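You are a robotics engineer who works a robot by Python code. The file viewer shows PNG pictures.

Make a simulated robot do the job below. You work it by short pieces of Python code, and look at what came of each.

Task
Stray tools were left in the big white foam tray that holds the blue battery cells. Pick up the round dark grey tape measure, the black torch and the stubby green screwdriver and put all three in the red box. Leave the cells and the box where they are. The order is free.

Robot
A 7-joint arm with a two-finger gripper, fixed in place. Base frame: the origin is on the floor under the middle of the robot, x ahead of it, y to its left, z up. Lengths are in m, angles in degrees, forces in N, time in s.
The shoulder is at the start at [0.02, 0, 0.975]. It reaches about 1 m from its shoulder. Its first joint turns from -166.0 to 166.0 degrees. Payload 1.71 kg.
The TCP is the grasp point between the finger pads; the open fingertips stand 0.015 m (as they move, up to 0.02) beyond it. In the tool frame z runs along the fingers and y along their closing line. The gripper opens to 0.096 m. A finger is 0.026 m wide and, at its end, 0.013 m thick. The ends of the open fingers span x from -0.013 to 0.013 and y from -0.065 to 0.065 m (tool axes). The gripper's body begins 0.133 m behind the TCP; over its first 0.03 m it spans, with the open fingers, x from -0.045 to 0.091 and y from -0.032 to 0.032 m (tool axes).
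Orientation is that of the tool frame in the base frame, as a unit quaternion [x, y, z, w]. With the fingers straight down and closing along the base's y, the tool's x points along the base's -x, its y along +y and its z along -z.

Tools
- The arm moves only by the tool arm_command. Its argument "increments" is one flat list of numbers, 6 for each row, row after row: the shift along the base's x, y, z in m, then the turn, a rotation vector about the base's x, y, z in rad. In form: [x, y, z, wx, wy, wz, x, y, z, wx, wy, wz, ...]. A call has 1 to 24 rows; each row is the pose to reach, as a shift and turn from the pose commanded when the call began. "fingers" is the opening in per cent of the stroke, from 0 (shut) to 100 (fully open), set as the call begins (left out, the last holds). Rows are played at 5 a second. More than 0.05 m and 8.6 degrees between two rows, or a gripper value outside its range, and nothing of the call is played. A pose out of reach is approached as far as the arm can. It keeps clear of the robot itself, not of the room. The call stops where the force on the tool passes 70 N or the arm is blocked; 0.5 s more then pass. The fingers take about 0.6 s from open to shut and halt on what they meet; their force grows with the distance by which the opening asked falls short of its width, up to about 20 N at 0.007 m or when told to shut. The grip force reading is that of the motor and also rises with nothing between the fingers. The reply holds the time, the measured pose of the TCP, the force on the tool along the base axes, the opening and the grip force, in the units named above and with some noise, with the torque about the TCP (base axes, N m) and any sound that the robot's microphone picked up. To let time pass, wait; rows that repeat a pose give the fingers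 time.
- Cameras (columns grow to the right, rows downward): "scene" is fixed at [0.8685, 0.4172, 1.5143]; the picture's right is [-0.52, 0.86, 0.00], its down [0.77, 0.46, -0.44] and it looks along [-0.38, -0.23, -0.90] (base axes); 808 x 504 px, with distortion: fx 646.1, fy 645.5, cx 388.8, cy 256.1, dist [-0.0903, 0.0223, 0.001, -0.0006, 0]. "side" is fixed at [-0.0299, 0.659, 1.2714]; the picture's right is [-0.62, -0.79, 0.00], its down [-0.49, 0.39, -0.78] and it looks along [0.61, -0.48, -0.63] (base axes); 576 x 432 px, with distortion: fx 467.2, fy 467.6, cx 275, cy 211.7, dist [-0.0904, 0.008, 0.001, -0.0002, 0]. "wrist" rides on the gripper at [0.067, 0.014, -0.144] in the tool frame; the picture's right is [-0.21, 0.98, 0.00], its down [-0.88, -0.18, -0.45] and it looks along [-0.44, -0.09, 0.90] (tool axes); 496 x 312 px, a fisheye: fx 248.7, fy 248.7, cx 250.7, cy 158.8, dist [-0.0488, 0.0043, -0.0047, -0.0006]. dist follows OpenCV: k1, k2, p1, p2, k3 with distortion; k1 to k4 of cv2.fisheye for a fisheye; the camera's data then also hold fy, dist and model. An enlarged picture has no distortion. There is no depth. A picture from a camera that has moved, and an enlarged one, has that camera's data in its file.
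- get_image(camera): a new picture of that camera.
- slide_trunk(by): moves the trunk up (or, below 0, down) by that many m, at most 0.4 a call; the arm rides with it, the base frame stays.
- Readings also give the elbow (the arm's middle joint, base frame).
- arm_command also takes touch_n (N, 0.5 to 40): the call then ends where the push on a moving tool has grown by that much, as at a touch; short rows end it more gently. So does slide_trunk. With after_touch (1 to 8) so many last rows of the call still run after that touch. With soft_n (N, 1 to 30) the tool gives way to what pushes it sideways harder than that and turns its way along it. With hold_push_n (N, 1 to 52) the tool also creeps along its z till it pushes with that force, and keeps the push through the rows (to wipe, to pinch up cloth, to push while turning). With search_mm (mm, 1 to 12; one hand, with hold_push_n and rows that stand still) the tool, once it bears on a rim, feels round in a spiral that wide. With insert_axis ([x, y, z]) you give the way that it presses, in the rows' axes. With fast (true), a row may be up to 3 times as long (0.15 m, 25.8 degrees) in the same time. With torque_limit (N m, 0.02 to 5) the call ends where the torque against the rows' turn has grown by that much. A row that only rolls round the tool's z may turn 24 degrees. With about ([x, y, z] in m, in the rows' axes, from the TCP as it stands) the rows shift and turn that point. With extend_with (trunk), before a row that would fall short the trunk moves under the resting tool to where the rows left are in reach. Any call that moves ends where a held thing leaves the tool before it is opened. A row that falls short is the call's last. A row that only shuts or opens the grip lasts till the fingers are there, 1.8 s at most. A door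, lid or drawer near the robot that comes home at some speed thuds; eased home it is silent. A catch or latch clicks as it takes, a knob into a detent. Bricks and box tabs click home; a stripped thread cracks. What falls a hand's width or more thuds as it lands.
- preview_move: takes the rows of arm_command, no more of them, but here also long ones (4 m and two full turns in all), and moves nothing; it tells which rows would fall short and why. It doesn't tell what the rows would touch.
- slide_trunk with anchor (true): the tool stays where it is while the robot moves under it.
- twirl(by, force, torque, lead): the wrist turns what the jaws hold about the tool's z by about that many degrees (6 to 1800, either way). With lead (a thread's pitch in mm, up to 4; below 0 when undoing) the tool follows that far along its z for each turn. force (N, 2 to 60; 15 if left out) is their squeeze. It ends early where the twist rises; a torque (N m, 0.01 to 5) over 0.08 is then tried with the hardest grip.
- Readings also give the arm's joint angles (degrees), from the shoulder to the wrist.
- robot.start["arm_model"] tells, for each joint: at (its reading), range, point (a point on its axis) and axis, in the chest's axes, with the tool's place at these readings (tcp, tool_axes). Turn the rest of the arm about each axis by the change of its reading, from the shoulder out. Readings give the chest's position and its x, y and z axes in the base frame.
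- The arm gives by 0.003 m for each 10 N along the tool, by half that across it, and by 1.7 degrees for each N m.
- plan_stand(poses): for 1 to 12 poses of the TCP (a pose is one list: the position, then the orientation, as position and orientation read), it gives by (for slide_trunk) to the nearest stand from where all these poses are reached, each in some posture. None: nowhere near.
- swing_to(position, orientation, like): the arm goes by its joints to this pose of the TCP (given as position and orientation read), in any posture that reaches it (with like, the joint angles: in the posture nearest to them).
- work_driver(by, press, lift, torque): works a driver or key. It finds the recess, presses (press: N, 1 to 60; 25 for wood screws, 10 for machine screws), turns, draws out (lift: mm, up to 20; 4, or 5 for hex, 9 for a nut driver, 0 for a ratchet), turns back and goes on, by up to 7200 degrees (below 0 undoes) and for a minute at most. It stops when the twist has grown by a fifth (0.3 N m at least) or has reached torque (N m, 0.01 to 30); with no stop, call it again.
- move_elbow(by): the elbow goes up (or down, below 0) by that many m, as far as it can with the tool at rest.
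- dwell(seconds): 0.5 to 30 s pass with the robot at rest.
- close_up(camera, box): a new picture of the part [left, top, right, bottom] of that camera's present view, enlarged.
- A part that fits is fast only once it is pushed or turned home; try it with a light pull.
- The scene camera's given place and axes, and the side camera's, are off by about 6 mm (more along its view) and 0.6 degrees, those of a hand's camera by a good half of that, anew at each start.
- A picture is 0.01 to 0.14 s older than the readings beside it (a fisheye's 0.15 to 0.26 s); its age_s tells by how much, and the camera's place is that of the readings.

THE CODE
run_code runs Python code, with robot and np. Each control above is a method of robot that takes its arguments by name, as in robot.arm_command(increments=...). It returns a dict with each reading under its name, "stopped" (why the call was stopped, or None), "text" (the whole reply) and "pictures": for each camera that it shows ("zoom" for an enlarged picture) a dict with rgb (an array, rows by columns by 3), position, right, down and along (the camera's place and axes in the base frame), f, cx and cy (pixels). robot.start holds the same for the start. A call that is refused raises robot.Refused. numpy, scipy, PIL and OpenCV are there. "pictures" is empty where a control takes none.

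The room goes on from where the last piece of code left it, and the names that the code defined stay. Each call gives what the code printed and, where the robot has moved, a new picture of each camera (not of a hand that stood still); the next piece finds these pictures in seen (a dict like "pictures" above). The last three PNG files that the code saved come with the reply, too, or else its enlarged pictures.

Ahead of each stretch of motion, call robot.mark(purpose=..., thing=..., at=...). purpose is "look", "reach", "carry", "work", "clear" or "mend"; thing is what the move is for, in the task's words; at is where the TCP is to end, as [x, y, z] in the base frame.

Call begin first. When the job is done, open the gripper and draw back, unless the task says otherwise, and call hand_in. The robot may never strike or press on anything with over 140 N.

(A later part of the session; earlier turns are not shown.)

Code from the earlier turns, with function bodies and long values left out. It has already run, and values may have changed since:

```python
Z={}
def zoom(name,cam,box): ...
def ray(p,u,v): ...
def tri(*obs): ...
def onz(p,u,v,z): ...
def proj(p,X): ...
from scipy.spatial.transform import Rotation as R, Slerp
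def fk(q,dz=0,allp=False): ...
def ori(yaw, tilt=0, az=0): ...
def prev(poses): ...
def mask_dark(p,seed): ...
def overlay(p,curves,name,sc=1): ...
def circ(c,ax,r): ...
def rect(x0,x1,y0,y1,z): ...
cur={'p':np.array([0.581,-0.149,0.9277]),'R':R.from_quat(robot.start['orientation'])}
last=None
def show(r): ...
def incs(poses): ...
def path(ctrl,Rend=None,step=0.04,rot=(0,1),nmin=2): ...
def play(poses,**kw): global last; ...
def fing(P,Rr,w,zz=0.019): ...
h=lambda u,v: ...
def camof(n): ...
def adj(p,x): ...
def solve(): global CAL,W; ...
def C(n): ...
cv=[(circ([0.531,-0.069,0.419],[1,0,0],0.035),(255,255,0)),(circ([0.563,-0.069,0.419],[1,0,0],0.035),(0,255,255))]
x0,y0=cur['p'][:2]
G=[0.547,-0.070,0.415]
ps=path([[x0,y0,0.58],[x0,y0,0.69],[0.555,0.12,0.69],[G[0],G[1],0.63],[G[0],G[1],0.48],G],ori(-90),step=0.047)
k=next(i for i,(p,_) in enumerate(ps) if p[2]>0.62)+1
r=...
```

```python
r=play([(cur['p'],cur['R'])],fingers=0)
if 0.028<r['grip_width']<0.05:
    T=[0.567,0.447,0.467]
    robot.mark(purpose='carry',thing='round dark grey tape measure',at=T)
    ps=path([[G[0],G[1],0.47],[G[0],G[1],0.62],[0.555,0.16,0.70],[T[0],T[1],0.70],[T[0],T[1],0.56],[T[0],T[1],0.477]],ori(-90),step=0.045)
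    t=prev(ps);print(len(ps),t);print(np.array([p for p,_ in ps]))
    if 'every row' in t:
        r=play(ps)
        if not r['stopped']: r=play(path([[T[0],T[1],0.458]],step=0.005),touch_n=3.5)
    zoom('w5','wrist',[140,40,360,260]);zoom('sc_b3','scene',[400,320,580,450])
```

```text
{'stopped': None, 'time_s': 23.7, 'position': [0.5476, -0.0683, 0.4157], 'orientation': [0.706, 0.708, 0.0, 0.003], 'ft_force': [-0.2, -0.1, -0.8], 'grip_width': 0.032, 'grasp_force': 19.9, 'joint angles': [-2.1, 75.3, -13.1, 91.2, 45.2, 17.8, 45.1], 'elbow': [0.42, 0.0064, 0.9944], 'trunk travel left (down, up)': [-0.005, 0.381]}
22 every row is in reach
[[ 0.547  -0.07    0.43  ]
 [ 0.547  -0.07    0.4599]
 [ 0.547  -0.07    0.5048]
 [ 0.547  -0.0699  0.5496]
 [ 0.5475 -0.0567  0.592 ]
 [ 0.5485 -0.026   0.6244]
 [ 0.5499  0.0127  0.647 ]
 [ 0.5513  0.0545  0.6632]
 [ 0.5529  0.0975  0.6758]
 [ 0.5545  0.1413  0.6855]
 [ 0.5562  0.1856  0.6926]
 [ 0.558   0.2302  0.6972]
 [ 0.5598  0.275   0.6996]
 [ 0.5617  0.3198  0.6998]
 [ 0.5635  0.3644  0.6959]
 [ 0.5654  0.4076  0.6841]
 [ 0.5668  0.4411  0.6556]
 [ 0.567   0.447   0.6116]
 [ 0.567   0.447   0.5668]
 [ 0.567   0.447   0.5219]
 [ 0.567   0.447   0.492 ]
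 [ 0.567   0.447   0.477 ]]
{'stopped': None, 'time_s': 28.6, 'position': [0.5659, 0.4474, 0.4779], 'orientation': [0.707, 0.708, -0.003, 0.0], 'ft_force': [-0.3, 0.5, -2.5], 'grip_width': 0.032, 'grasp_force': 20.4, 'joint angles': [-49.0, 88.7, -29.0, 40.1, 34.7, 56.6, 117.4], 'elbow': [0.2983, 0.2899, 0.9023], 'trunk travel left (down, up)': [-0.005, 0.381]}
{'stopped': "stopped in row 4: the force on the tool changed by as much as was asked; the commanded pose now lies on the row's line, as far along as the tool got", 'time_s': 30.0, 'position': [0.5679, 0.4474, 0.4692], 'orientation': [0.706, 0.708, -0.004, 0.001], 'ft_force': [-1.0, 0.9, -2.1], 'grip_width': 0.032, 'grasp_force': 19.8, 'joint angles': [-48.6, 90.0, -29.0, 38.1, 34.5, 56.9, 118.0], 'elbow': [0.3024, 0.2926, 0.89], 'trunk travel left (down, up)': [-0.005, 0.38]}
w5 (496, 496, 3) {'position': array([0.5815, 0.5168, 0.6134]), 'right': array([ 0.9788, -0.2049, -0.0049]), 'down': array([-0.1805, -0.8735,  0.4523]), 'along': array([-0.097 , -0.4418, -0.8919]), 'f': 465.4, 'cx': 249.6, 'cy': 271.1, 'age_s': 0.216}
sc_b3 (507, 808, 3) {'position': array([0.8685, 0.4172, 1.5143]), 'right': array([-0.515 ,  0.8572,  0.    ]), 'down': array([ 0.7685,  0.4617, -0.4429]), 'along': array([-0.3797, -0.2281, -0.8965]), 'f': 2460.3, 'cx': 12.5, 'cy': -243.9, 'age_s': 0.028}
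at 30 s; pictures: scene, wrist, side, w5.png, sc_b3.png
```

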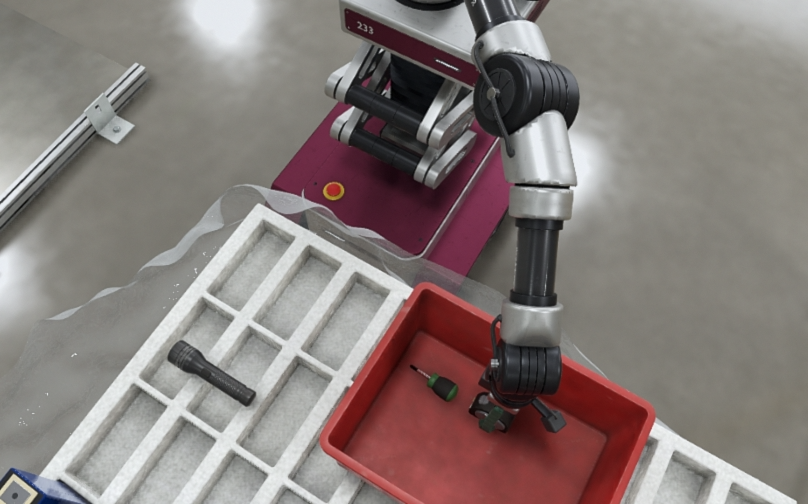

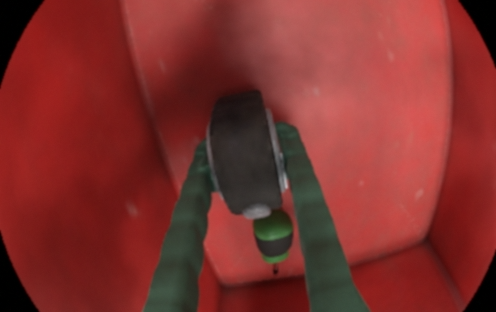

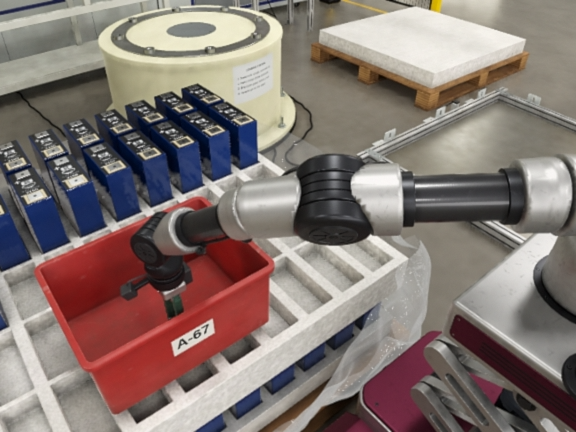

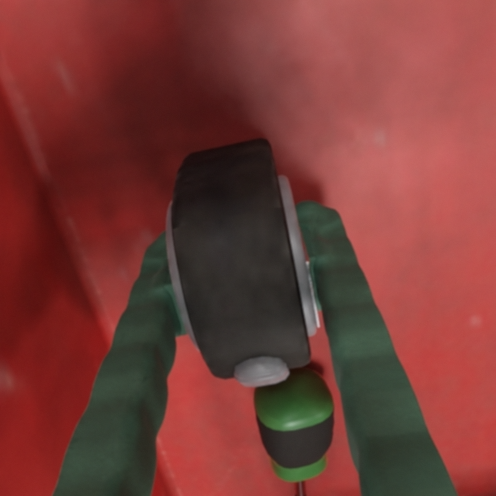

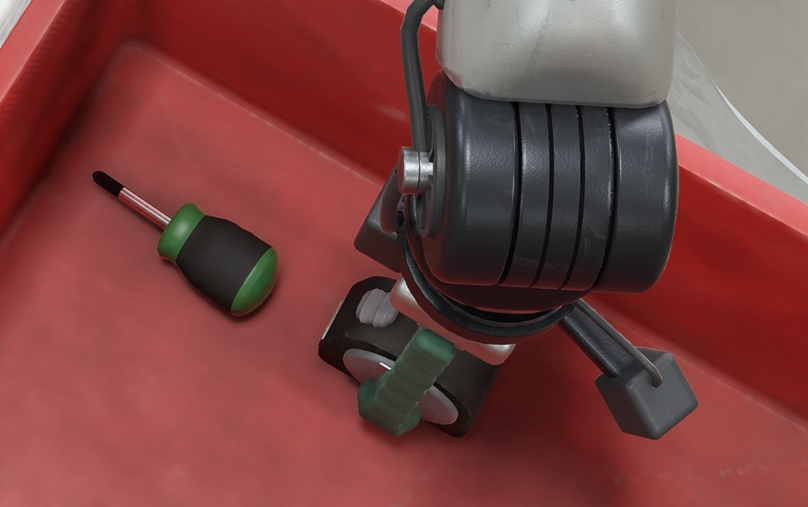

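```python
for n,a,b in [('btn',(365,251),(289,178)),('tail',(578,378),(157,287)),('head',(218,148),(410,146)),('groove',(538,350),(197,266))]:
    print(n,*tri((C('sc_torch'),*a),(C('sd_torch'),*b)))
for uv in [(567,24),(730,125),(262,430),(198,384)]: print('pocket',onz(C('sc_torch'),*uv,0.431))
zoom('sc_torch2','scene',[150,320,280,425])
GT=np.array([0.757,0.024,0.444]);RT=ori(-90,20)
cv=[(circ([0.757,0.024,0.447],[0,1,0],0.015),(255,255,0))]+fing(GT,RT,0.063)
overlay(C('sc_torch2'),cv,'o1');overlay(C('sd_torch'),cv,'o2',2);overlay(C('w0b'),cv,'o3')
def wd(p,Rr): return np.linalg.norm(np.array(p)-Rr.apply([0,0,0.257])-[0.02,0,0.925])
print(wd(cur['p'],cur['R']),wd(GT,RT),wd(GT,ori(-90,15)))
for p,y,t in [([0.68,0.40,0.455],0,20),([0.675,0.395,0.455],0,20),([0.68,0.40,0.455],10,20),([0.69,0.40,0.455],15,20)]:
    Rr=ori(-90+y,t,y);print(p,y,t,wd(p,Rr),np.array(p)+Rr.apply([0,0,-0.17]))
```

```text
btn [0.7612 0.0036 0.4688] [0.0, 0.0]
tail [0.7558 0.0882 0.4473] [0.0003, 0.0003]
head [ 0.7573 -0.0714  0.4553] [0.0, 0.0]
groove [0.7545 0.0682 0.4494] [0.0028, 0.0028]
pocket [ 0.6475 -0.0017  0.431 ]
pocket [0.648  0.0744 0.431 ]
pocket [ 0.8279 -0.0013  0.431 ]
pocket [ 0.827  -0.0315  0.431 ]
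sc_torch2 (507, 808, 3) {'position': array([0.8685, 0.4172, 1.5143]), 'right': array([-0.515 ,  0.8572,  0.    ]), 'down': array([ 0.7685,  0.4617, -0.4429]), 'along': array([-0.3797, -0.2281, -0.8965]), 'f': 3037.9, 'cx': 1231.5, 'cy': -301.5, 'age_s': 0.028}
0.7366888194094436 0.6922915916998224 0.7101408178914953
[0.68, 0.4, 0.455] 0 20 0.7345142226320335 [0.6219 0.4    0.6147]
[0.675, 0.395, 0.455] 0 20 0.7279011849262834 [0.6169 0.395  0.6147]
[0.68, 0.4, 0.455] 10 20 0.7273671887527378 [0.6227 0.3899 0.6147]
[0.69, 0.4, 0.455] 15 20 0.7327118109738722 [0.6338 0.385  0.6147]
at 30 s; pictures: o1.png, o2.png, o3.png
```

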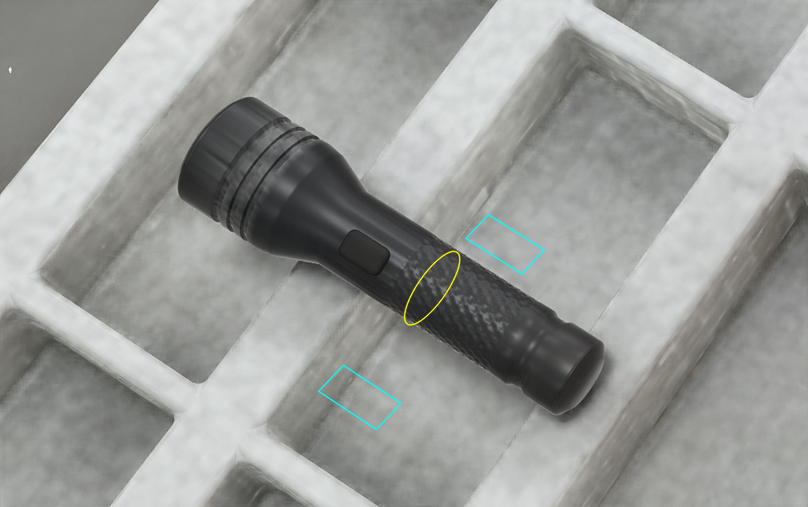

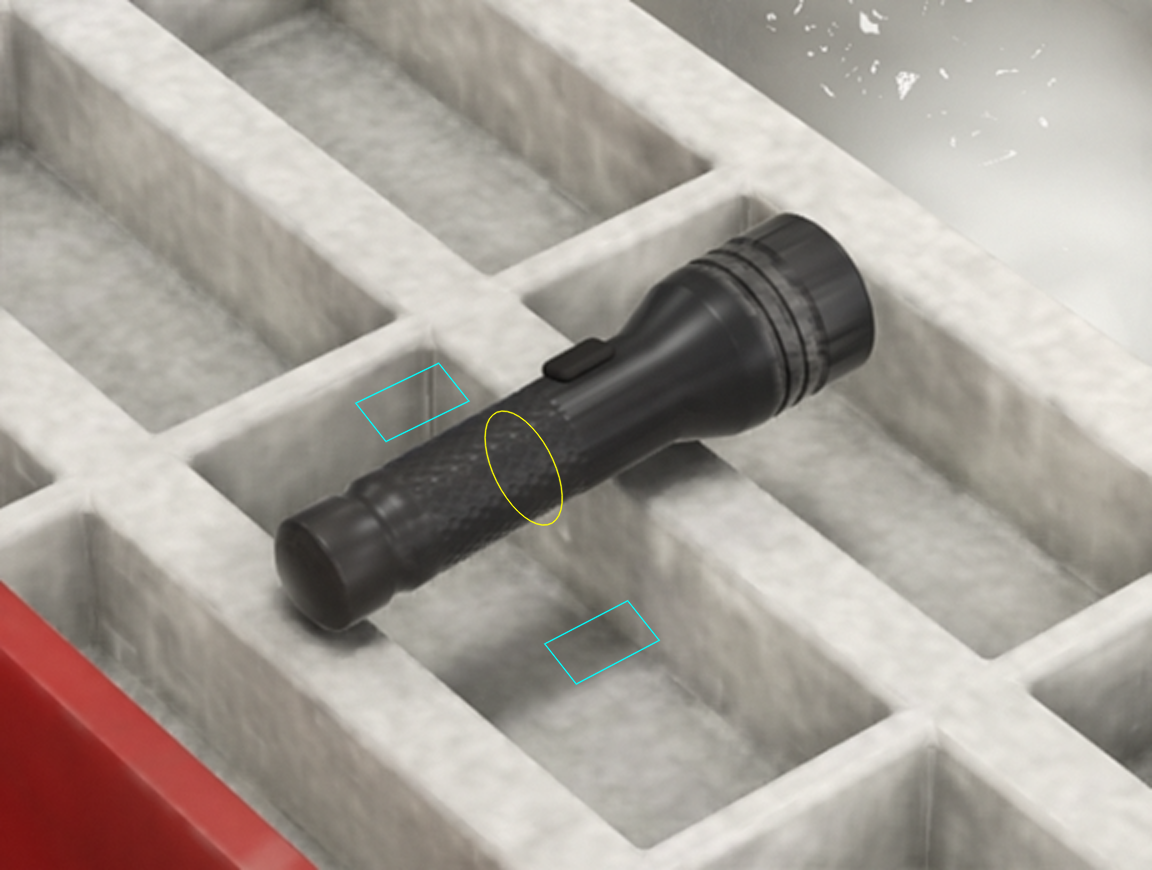

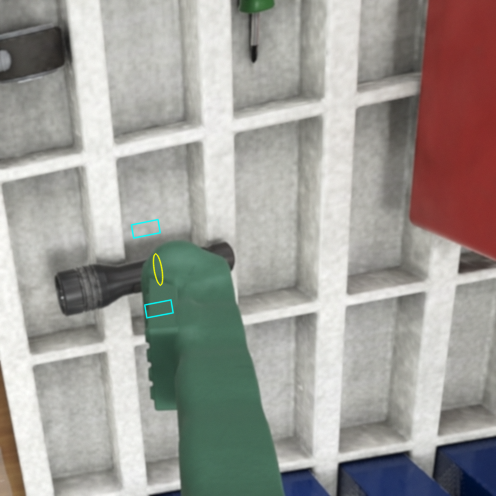

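```python
def ori2(tx,ly): return R.from_euler('y',-tx,degrees=True)*R.from_euler('x',ly,degrees=True)*ori(-90)
cur['R']=ori(-90)
x0,y0=cur['p'][:2]
RT=ori2(15,12);GT=np.array([0.756,0.018,0.4525]);ap=np.array([-np.sin(np.radians(15)),0,np.cos(np.radians(15))])
ps=path([[x0,y0,0.58],[x0,y0,0.70],[0.64,0.22,0.70],GT+0.20*ap,GT+0.07*ap,GT],RT,step=0.047,rot=(0.25,0.8))
t=prev(ps);print(len(ps),t);print(np.array([p for p,_ in ps]))
assert 'every row' in t
robot.mark(purpose='clear',thing='round dark grey tape measure',at=[float(x0),float(y0),0.64])
r=play([(cur['p'],cur['R'])],fingers=62)
k=next(i for i,(p,_) in enumerate(ps) if p[2]>0.62)+1
r=play(ps[:k])
if not r['stopped']:
    robot.mark(purpose='reach',thing='black torch',at=GT.tolist())
    r=play(ps[k:])
zoom('w6','wrist',[140,40,360,260]);zoom('sd_to2','side',[235,170,335,245]);zoom('sc_to3','scene',[150,320,280,425])
```

```text
20 every row is in reach
[[0.5679 0.4474 0.4847]
 [0.5679 0.4474 0.5156]
 [0.5679 0.4474 0.5621]
 [0.5679 0.4474 0.6085]
 [0.5685 0.4454 0.6548]
 [0.5781 0.4153 0.6868]
 [0.5916 0.3725 0.6979]
 [0.6057 0.3283 0.7   ]
 [0.6197 0.2841 0.6987]
 [0.6337 0.2399 0.6952]
 [0.6476 0.196  0.6893]
 [0.6615 0.1525 0.681 ]
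 [0.6752 0.1094 0.6701]
 [0.6896 0.0685 0.6539]
 [0.7052 0.0341 0.6273]
 [0.7199 0.0181 0.5871]
 [0.732  0.018  0.5422]
 [0.744  0.018  0.4974]
 [0.752  0.018  0.4675]
 [0.756  0.018  0.4525]]
{'stopped': None, 'time_s': 30.5, 'position': [0.5677, 0.4476, 0.4695], 'orientation': [0.707, 0.708, -0.005, 0.001], 'ft_force': [0.3, -0.1, -0.5], 'grip_width': 0.059, 'grasp_force': 0.0, 'joint angles': [-48.5, 90.2, -29.1, 37.7, 34.4, 57.3, 118.2], 'elbow': [0.3023, 0.2898, 0.8908], 'trunk travel left (down, up)': [-0.005, 0.38]}
{'stopped': None, 'time_s': 32.0, 'position': [0.5685, 0.4452, 0.659], 'orientation': [0.706, 0.708, -0.002, 0.0], 'ft_force': [0.4, 0.0, -0.5], 'grip_width': 0.059, 'grasp_force': 0.1, 'joint angles': [-52.0, 68.5, -30.3, 54.0, 30.8, 63.5, 115.2], 'elbow': [0.2722, 0.2938, 1.0439], 'trunk travel left (down, up)': [-0.005, 0.38]}
{'stopped': None, 'time_s': 35.4, 'position': [0.7555, 0.0185, 0.4567], 'orientation': [0.688, 0.708, 0.161, 0.019], 'ft_force': [-0.6, -0.6, 0.4], 'grip_width': 0.059, 'grasp_force': 0.0, 'joint angles': [-2.1, 83.8, -11.3, 54.3, 43.9, 33.3, 55.2], 'elbow': [0.424, 0.0062, 0.9307], 'trunk travel left (down, up)': [-0.005, 0.38]}
w6 (496, 496, 3) {'position': array([0.7287, 0.0562, 0.6104]), 'right': array([ 0.9574, -0.2005,  0.208 ]), 'down': array([-0.2427, -0.9487,  0.2027]), 'along': array([ 0.1567, -0.2445, -0.9569]), 'f': 465.4, 'cx': 249.6, 'cy': 271.1, 'age_s': 0.207}
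sd_to2 (435, 576, 3) {'position': array([-0.0299,  0.659 ,  1.2714]), 'right': array([-0.6153, -0.7883,  0.    ]), 'down': array([-0.4937,  0.3854, -0.7796]), 'along': array([ 0.6145, -0.4797, -0.6263]), 'f': 2685.0, 'cx': 230.1, 'cy': 241.7, 'age_s': 0.047}
sc_to3 (507, 808, 3) {'position': array([0.8685, 0.4172, 1.5143]), 'right': array([-0.515 ,  0.8572,  0.    ]), 'down': array([ 0.7685,  0.4617, -0.4429]), 'along': array([-0.3797, -0.2281, -0.8965]), 'f': 3037.9, 'cx': 1231.5, 'cy': -301.5, 'age_s': 0.019}
at 35 s; pictures: scene, wrist, side, w6.png, sd_to2.png, sc_to3.png
```

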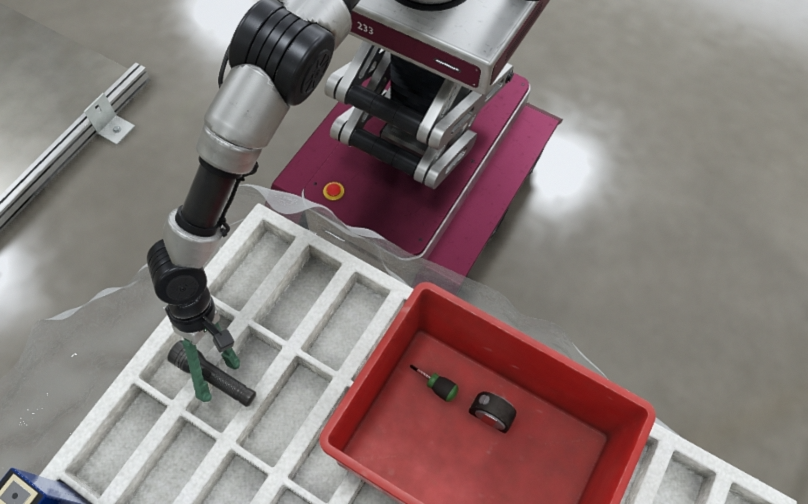

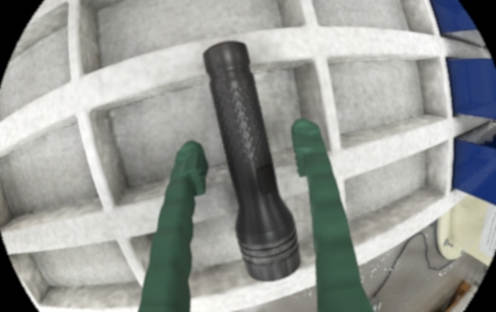

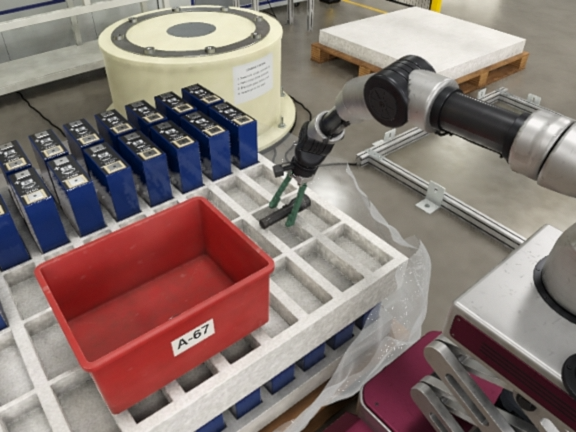

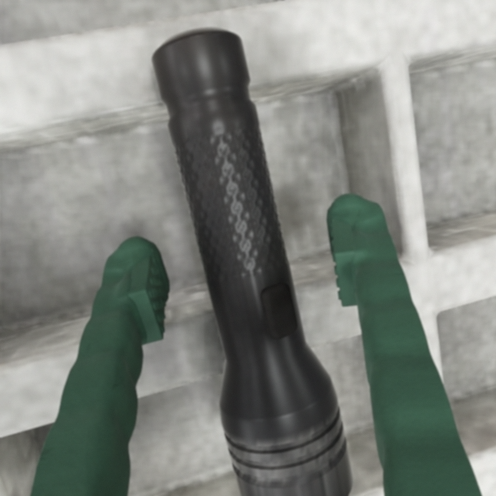

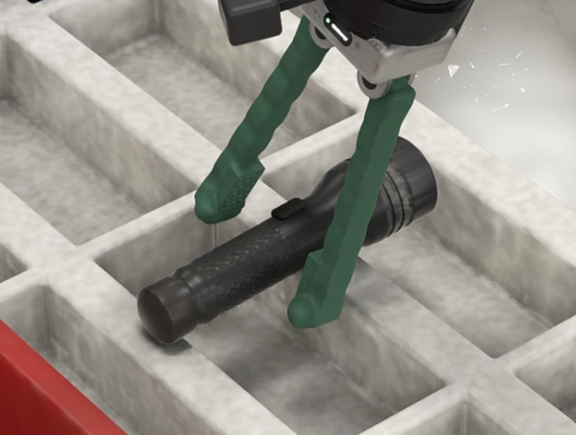

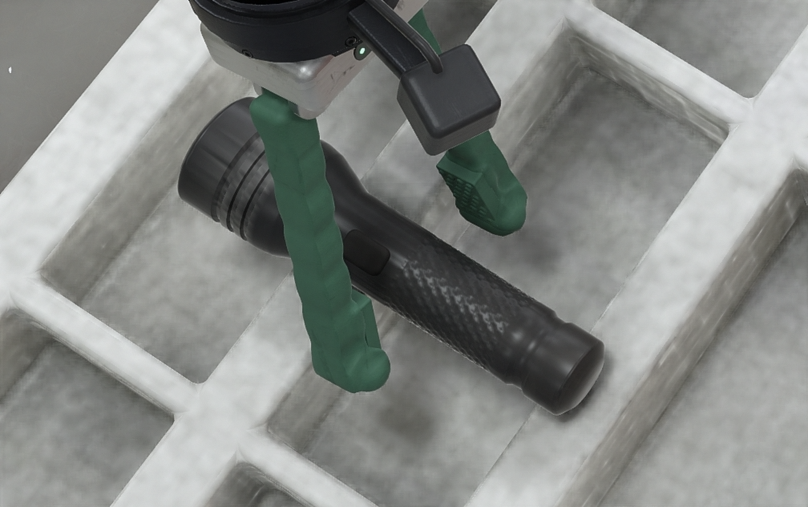

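```python
pc=Z['w6']['position']-R.from_quat(last['orientation']).apply([0.067,0.014,-0.144]);print(pc)
cur['p']=(pc+np.array(last['position']))/2
GT=np.array([0.756,0.023,0.452])
robot.mark(purpose='reach',thing='black torch',at=GT.tolist())
r=play([(GT,RT)],fingers=42)
r=play([(GT,RT)],fingers=0)
if 0.024<r['grip_width']<0.035:
    T=[0.667,0.395,0.458];RP=ori2(7,14)
    robot.mark(purpose='carry',thing='black torch',at=T)
    ps=path([GT+[0,0,0.06],[0.72,0.023,0.68],[0.69,0.22,0.685],[T[0],T[1],0.685],[T[0],T[1],0.60],[T[0],T[1],0.472]],RP,step=0.042,rot=(0.2,0.75))
    t=prev(ps+[(T,RP)]) if len(ps)<24 else prev(ps);print(len(ps),t);print(np.array([p for p,_ in ps]))
    if 'every row' in t:
        r=play(ps)
    zoom('w7','wrist',[140,30,360,290]);zoom('sc_b4','scene',[340,340,540,490])
```

```text
[0.7545 0.0196 0.4574]
{'stopped': None, 'time_s': 36.1, 'position': [0.756, 0.0238, 0.4502], 'orientation': [0.687, 0.707, 0.164, 0.019], 'ft_force': [0.1, -0.2, -0.5], 'grip_width': 0.0401, 'grasp_force': 0.1, 'joint angles': [-2.1, 84.6, -11.0, 53.6, 44.1, 32.8, 55.0], 'elbow': [0.4243, 0.0064, 0.9235], 'trunk travel left (down, up)': [-0.005, 0.38]}
{'stopped': None, 'time_s': 36.8, 'position': [0.7563, 0.0235, 0.4505], 'orientation': [0.686, 0.709, 0.163, 0.018], 'ft_force': [-0.1, 0.4, -0.7], 'grip_width': 0.0263, 'grasp_force': 20.2, 'joint angles': [-2.2, 84.7, -11.2, 53.3, 43.9, 33.2, 55.3], 'elbow': [0.4228, 0.0081, 0.9203], 'trunk travel left (down, up)': [-0.005, 0.38]}
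21 every row is in reach
[[0.7558 0.023  0.4654]
 [0.7542 0.023  0.4922]
 [0.7496 0.023  0.5323]
 [0.7429 0.023  0.572 ]
 [0.7346 0.0239 0.6114]
 [0.7248 0.037  0.6478]
 [0.7152 0.0672 0.672 ]
 [0.7076 0.1054 0.6815]
 [0.7014 0.1452 0.6831]
 [0.6955 0.185  0.6839]
 [0.6898 0.2249 0.6845]
 [0.6842 0.2648 0.6849]
 [0.6789 0.3047 0.685 ]
 [0.6736 0.3445 0.6825]
 [0.6687 0.3818 0.6691]
 [0.667  0.395  0.6332]
 [0.667  0.395  0.5929]
 [0.667  0.395  0.5526]
 [0.667  0.395  0.5123]
 [0.667  0.395  0.4854]
 [0.667  0.395  0.472 ]]
{'stopped': None, 'time_s': 41.5, 'position': [0.6673, 0.3945, 0.4707], 'orientation': [0.694, 0.708, 0.127, -0.043], 'ft_force': [0.3, 0.6, -2.0], 'grip_width': 0.0263, 'grasp_force': 19.6, 'joint angles': [-34.9, 87.7, -18.4, 41.9, 38.9, 41.9, 97.8], 'elbow': [0.3562, 0.2226, 0.9019], 'trunk travel left (down, up)': [-0.005, 0.38]}
w7 (496, 496, 3) {'position': array([0.6624, 0.4251, 0.6266]), 'right': array([ 0.9779, -0.197 ,  0.0694]), 'down': array([-0.2071, -0.9578,  0.1996]), 'along': array([ 0.0272, -0.2096, -0.9774]), 'f': 384.1, 'cx': 249.4, 'cy': 244.8, 'age_s': 0.202}
sc_b4 (507, 808, 3) {'position': array([0.8685, 0.4172, 1.5143]), 'right': array([-0.515 ,  0.8572,  0.    ]), 'down': array([ 0.7685,  0.4617, -0.4429]), 'along': array([-0.3797, -0.2281, -0.8965]), 'f': 2130.0, 'cx': 231.8, 'cy': -277.4, 'age_s': 0.047}
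at 41 s; pictures: scene, wrist, side, w7.png, sc_b4.png
```

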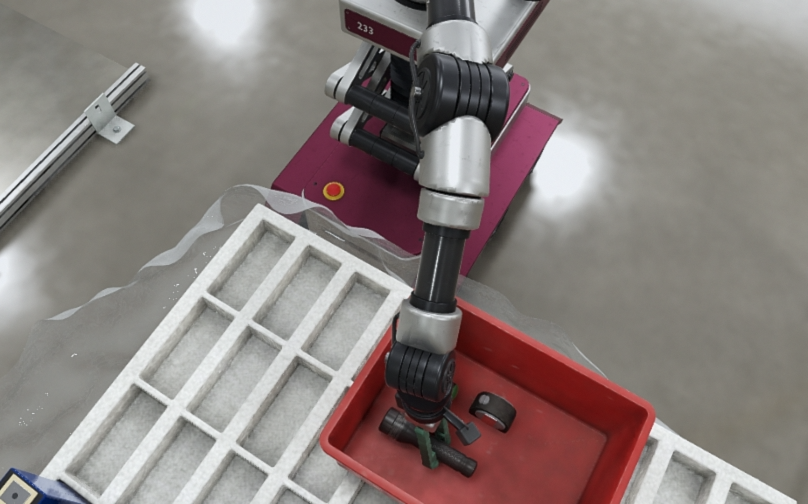

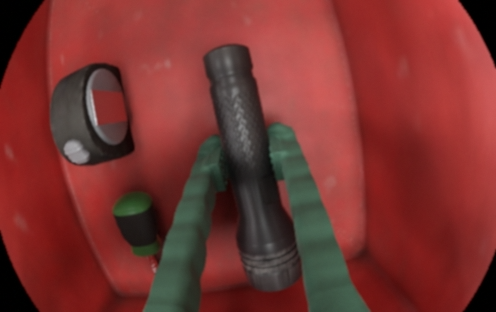

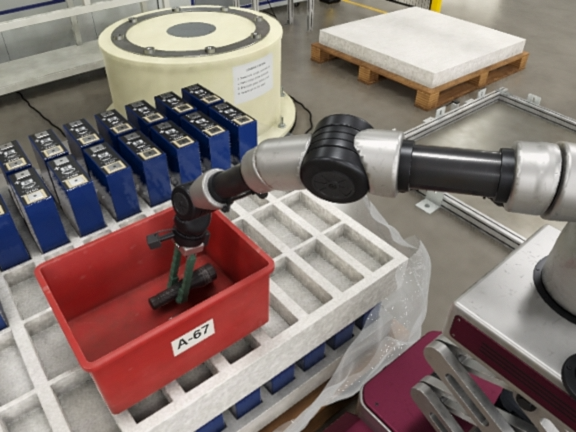

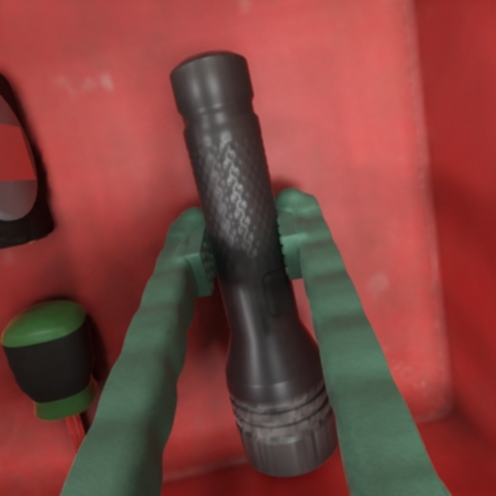

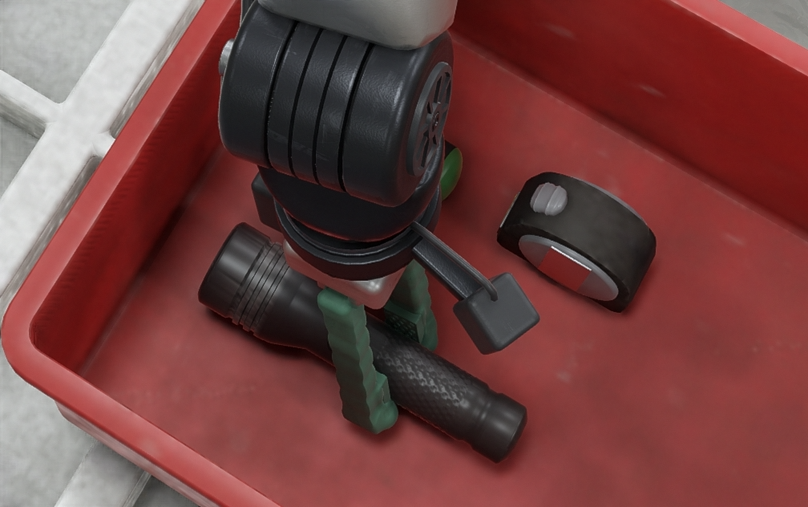

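```python
r=play(path([[T[0],T[1],0.450]],step=0.005),touch_n=3.5)
if r['stopped'] and r['position'][2]<0.464:
    cur['R']=RP
    E=[0.63,0.35,0.74]
    robot.mark(purpose='clear',thing='black torch',at=E)
    r=play([(cur['p']+[0,0,0.001],RP)],fingers=48)
    p0=cur['p'].copy()
    ps=path([p0+[-0.012,-0.01,0.16],E],RP,step=0.042)
    r=play(ps[:3])
    r=play(ps[3:],fingers=100)
zoom('sc_b5','scene',[300,260,680,504]);zoom('sd_b5','side',[20,180,300,420])
```

```text
{'stopped': "stopped in row 6: the force on the tool changed by as much as was asked; the commanded pose now lies on the row's line, as far along as the tool got", 'time_s': 43.1, 'position': [0.6673, 0.3964, 0.4577], 'orientation': [0.694, 0.708, 0.126, -0.043], 'ft_force': [0.0, -0.6, -1.4], 'grip_width': 0.0263, 'grasp_force': 20.1, 'joint angles': [-34.7, 89.9, -18.5, 39.3, 38.7, 42.2, 98.6], 'elbow': [0.3575, 0.2179, 0.8882], 'trunk travel left (down, up)': [-0.004, 0.381]}
{'stopped': None, 'time_s': 43.8, 'position': [0.6683, 0.395, 0.4581], 'orientation': [0.694, 0.708, 0.125, -0.044], 'ft_force': [-0.1, 0.5, -0.7], 'grip_width': 0.0464, 'grasp_force': 0.0, 'joint angles': [-34.7, 90.0, -18.6, 38.9, 38.6, 42.6, 98.8], 'elbow': [0.3596, 0.221, 0.8878], 'trunk travel left (down, up)': [-0.004, 0.381]}
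{'stopped': None, 'time_s': 44.9, 'position': [0.6603, 0.387, 0.539], 'orientation': [0.694, 0.708, 0.125, -0.043], 'ft_force': [0.8, 0.8, 0.6], 'grip_width': 0.0464, 'grasp_force': 0.1, 'joint angles': [-36.0, 76.6, -17.3, 55.1, 38.6, 40.6, 94.8], 'elbow': [0.3475, 0.2259, 0.9846], 'trunk travel left (down, up)': [-0.004, 0.381]}
{'stopped': None, 'time_s': 46.5, 'position': [0.63, 0.3491, 0.7388], 'orientation': [0.694, 0.707, 0.128, -0.043], 'ft_force': [0.0, -0.4, 0.5], 'grip_width': 0.0962, 'grasp_force': 0.1, 'joint angles': [-38.1, 51.3, -20.2, 74.7, 34.4, 47.1, 93.9], 'elbow': [0.2939, 0.1977, 1.1493], 'trunk travel left (down, up)': [-0.004, 0.381]}
sc_b5 (507, 808, 3) {'position': array([0.8685, 0.4172, 1.5143]), 'right': array([-0.515 ,  0.8572,  0.    ]), 'down': array([ 0.7685,  0.4617, -0.4429]), 'along': array([-0.3797, -0.2281, -0.8965]), 'f': 1300.1, 'cx': 192.1, 'cy': -7.9, 'age_s': 0.036}
sd_b5 (435, 576, 3) {'position': array([-0.0299,  0.659 ,  1.2714]), 'right': array([-0.6153, -0.7883,  0.    ]), 'down': array([-0.4937,  0.3854, -0.7796]), 'along': array([ 0.6145, -0.4797, -0.6263]), 'f': 811.6, 'cx': 497.8, 'cy': 56.8, 'age_s': 0.031}
at 46 s; pictures: scene, wrist, side, sc_b5.png, sd_b5.png
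```

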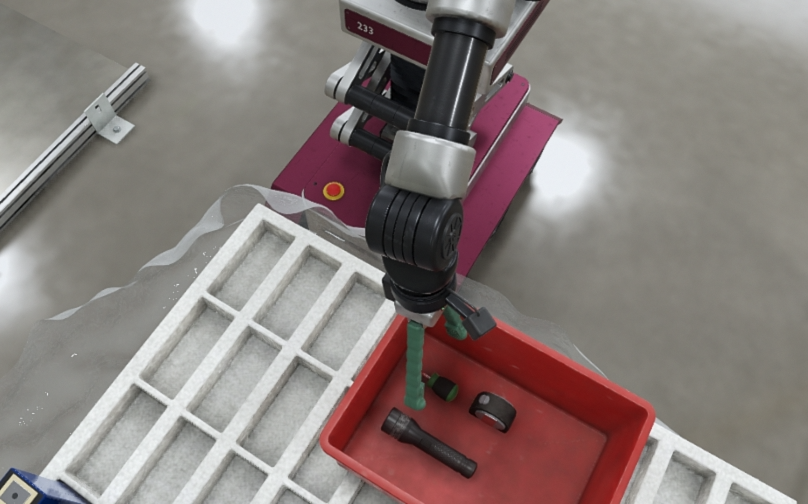

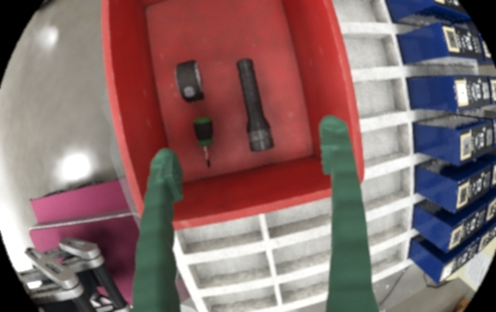

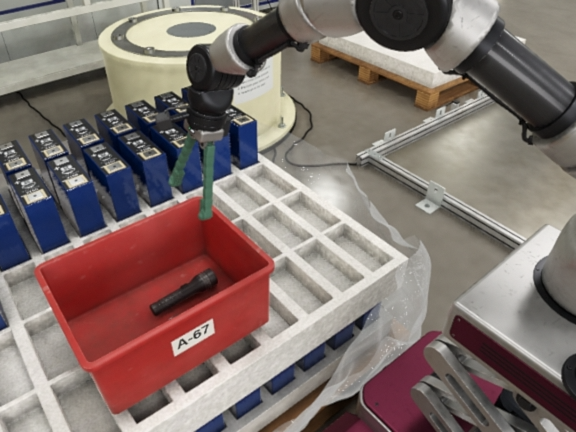

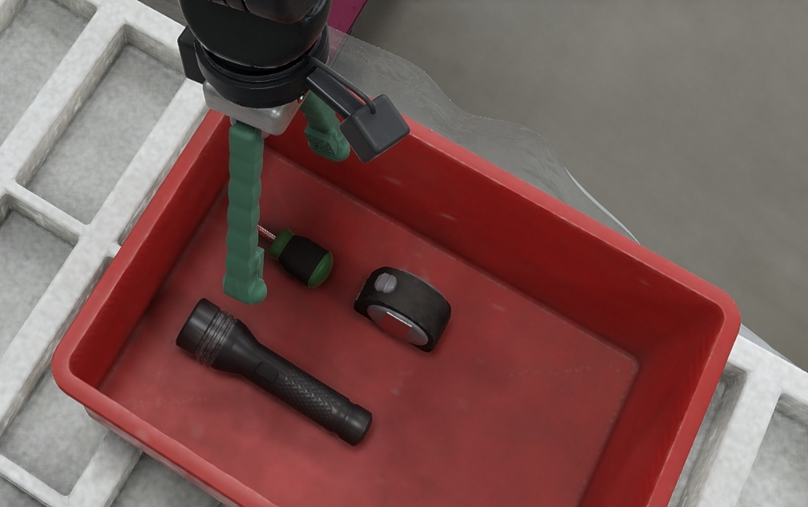

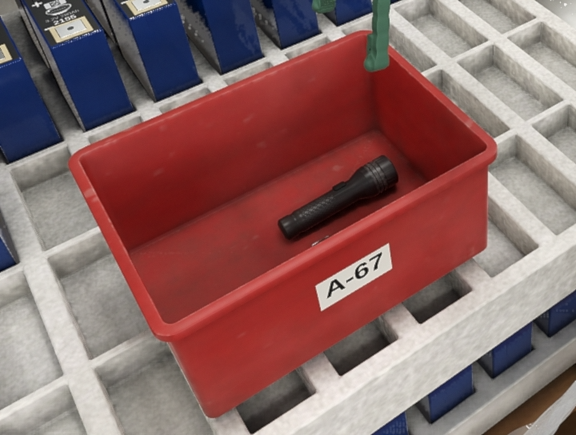

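Request:
hand_in()

```text
Handed in.
```

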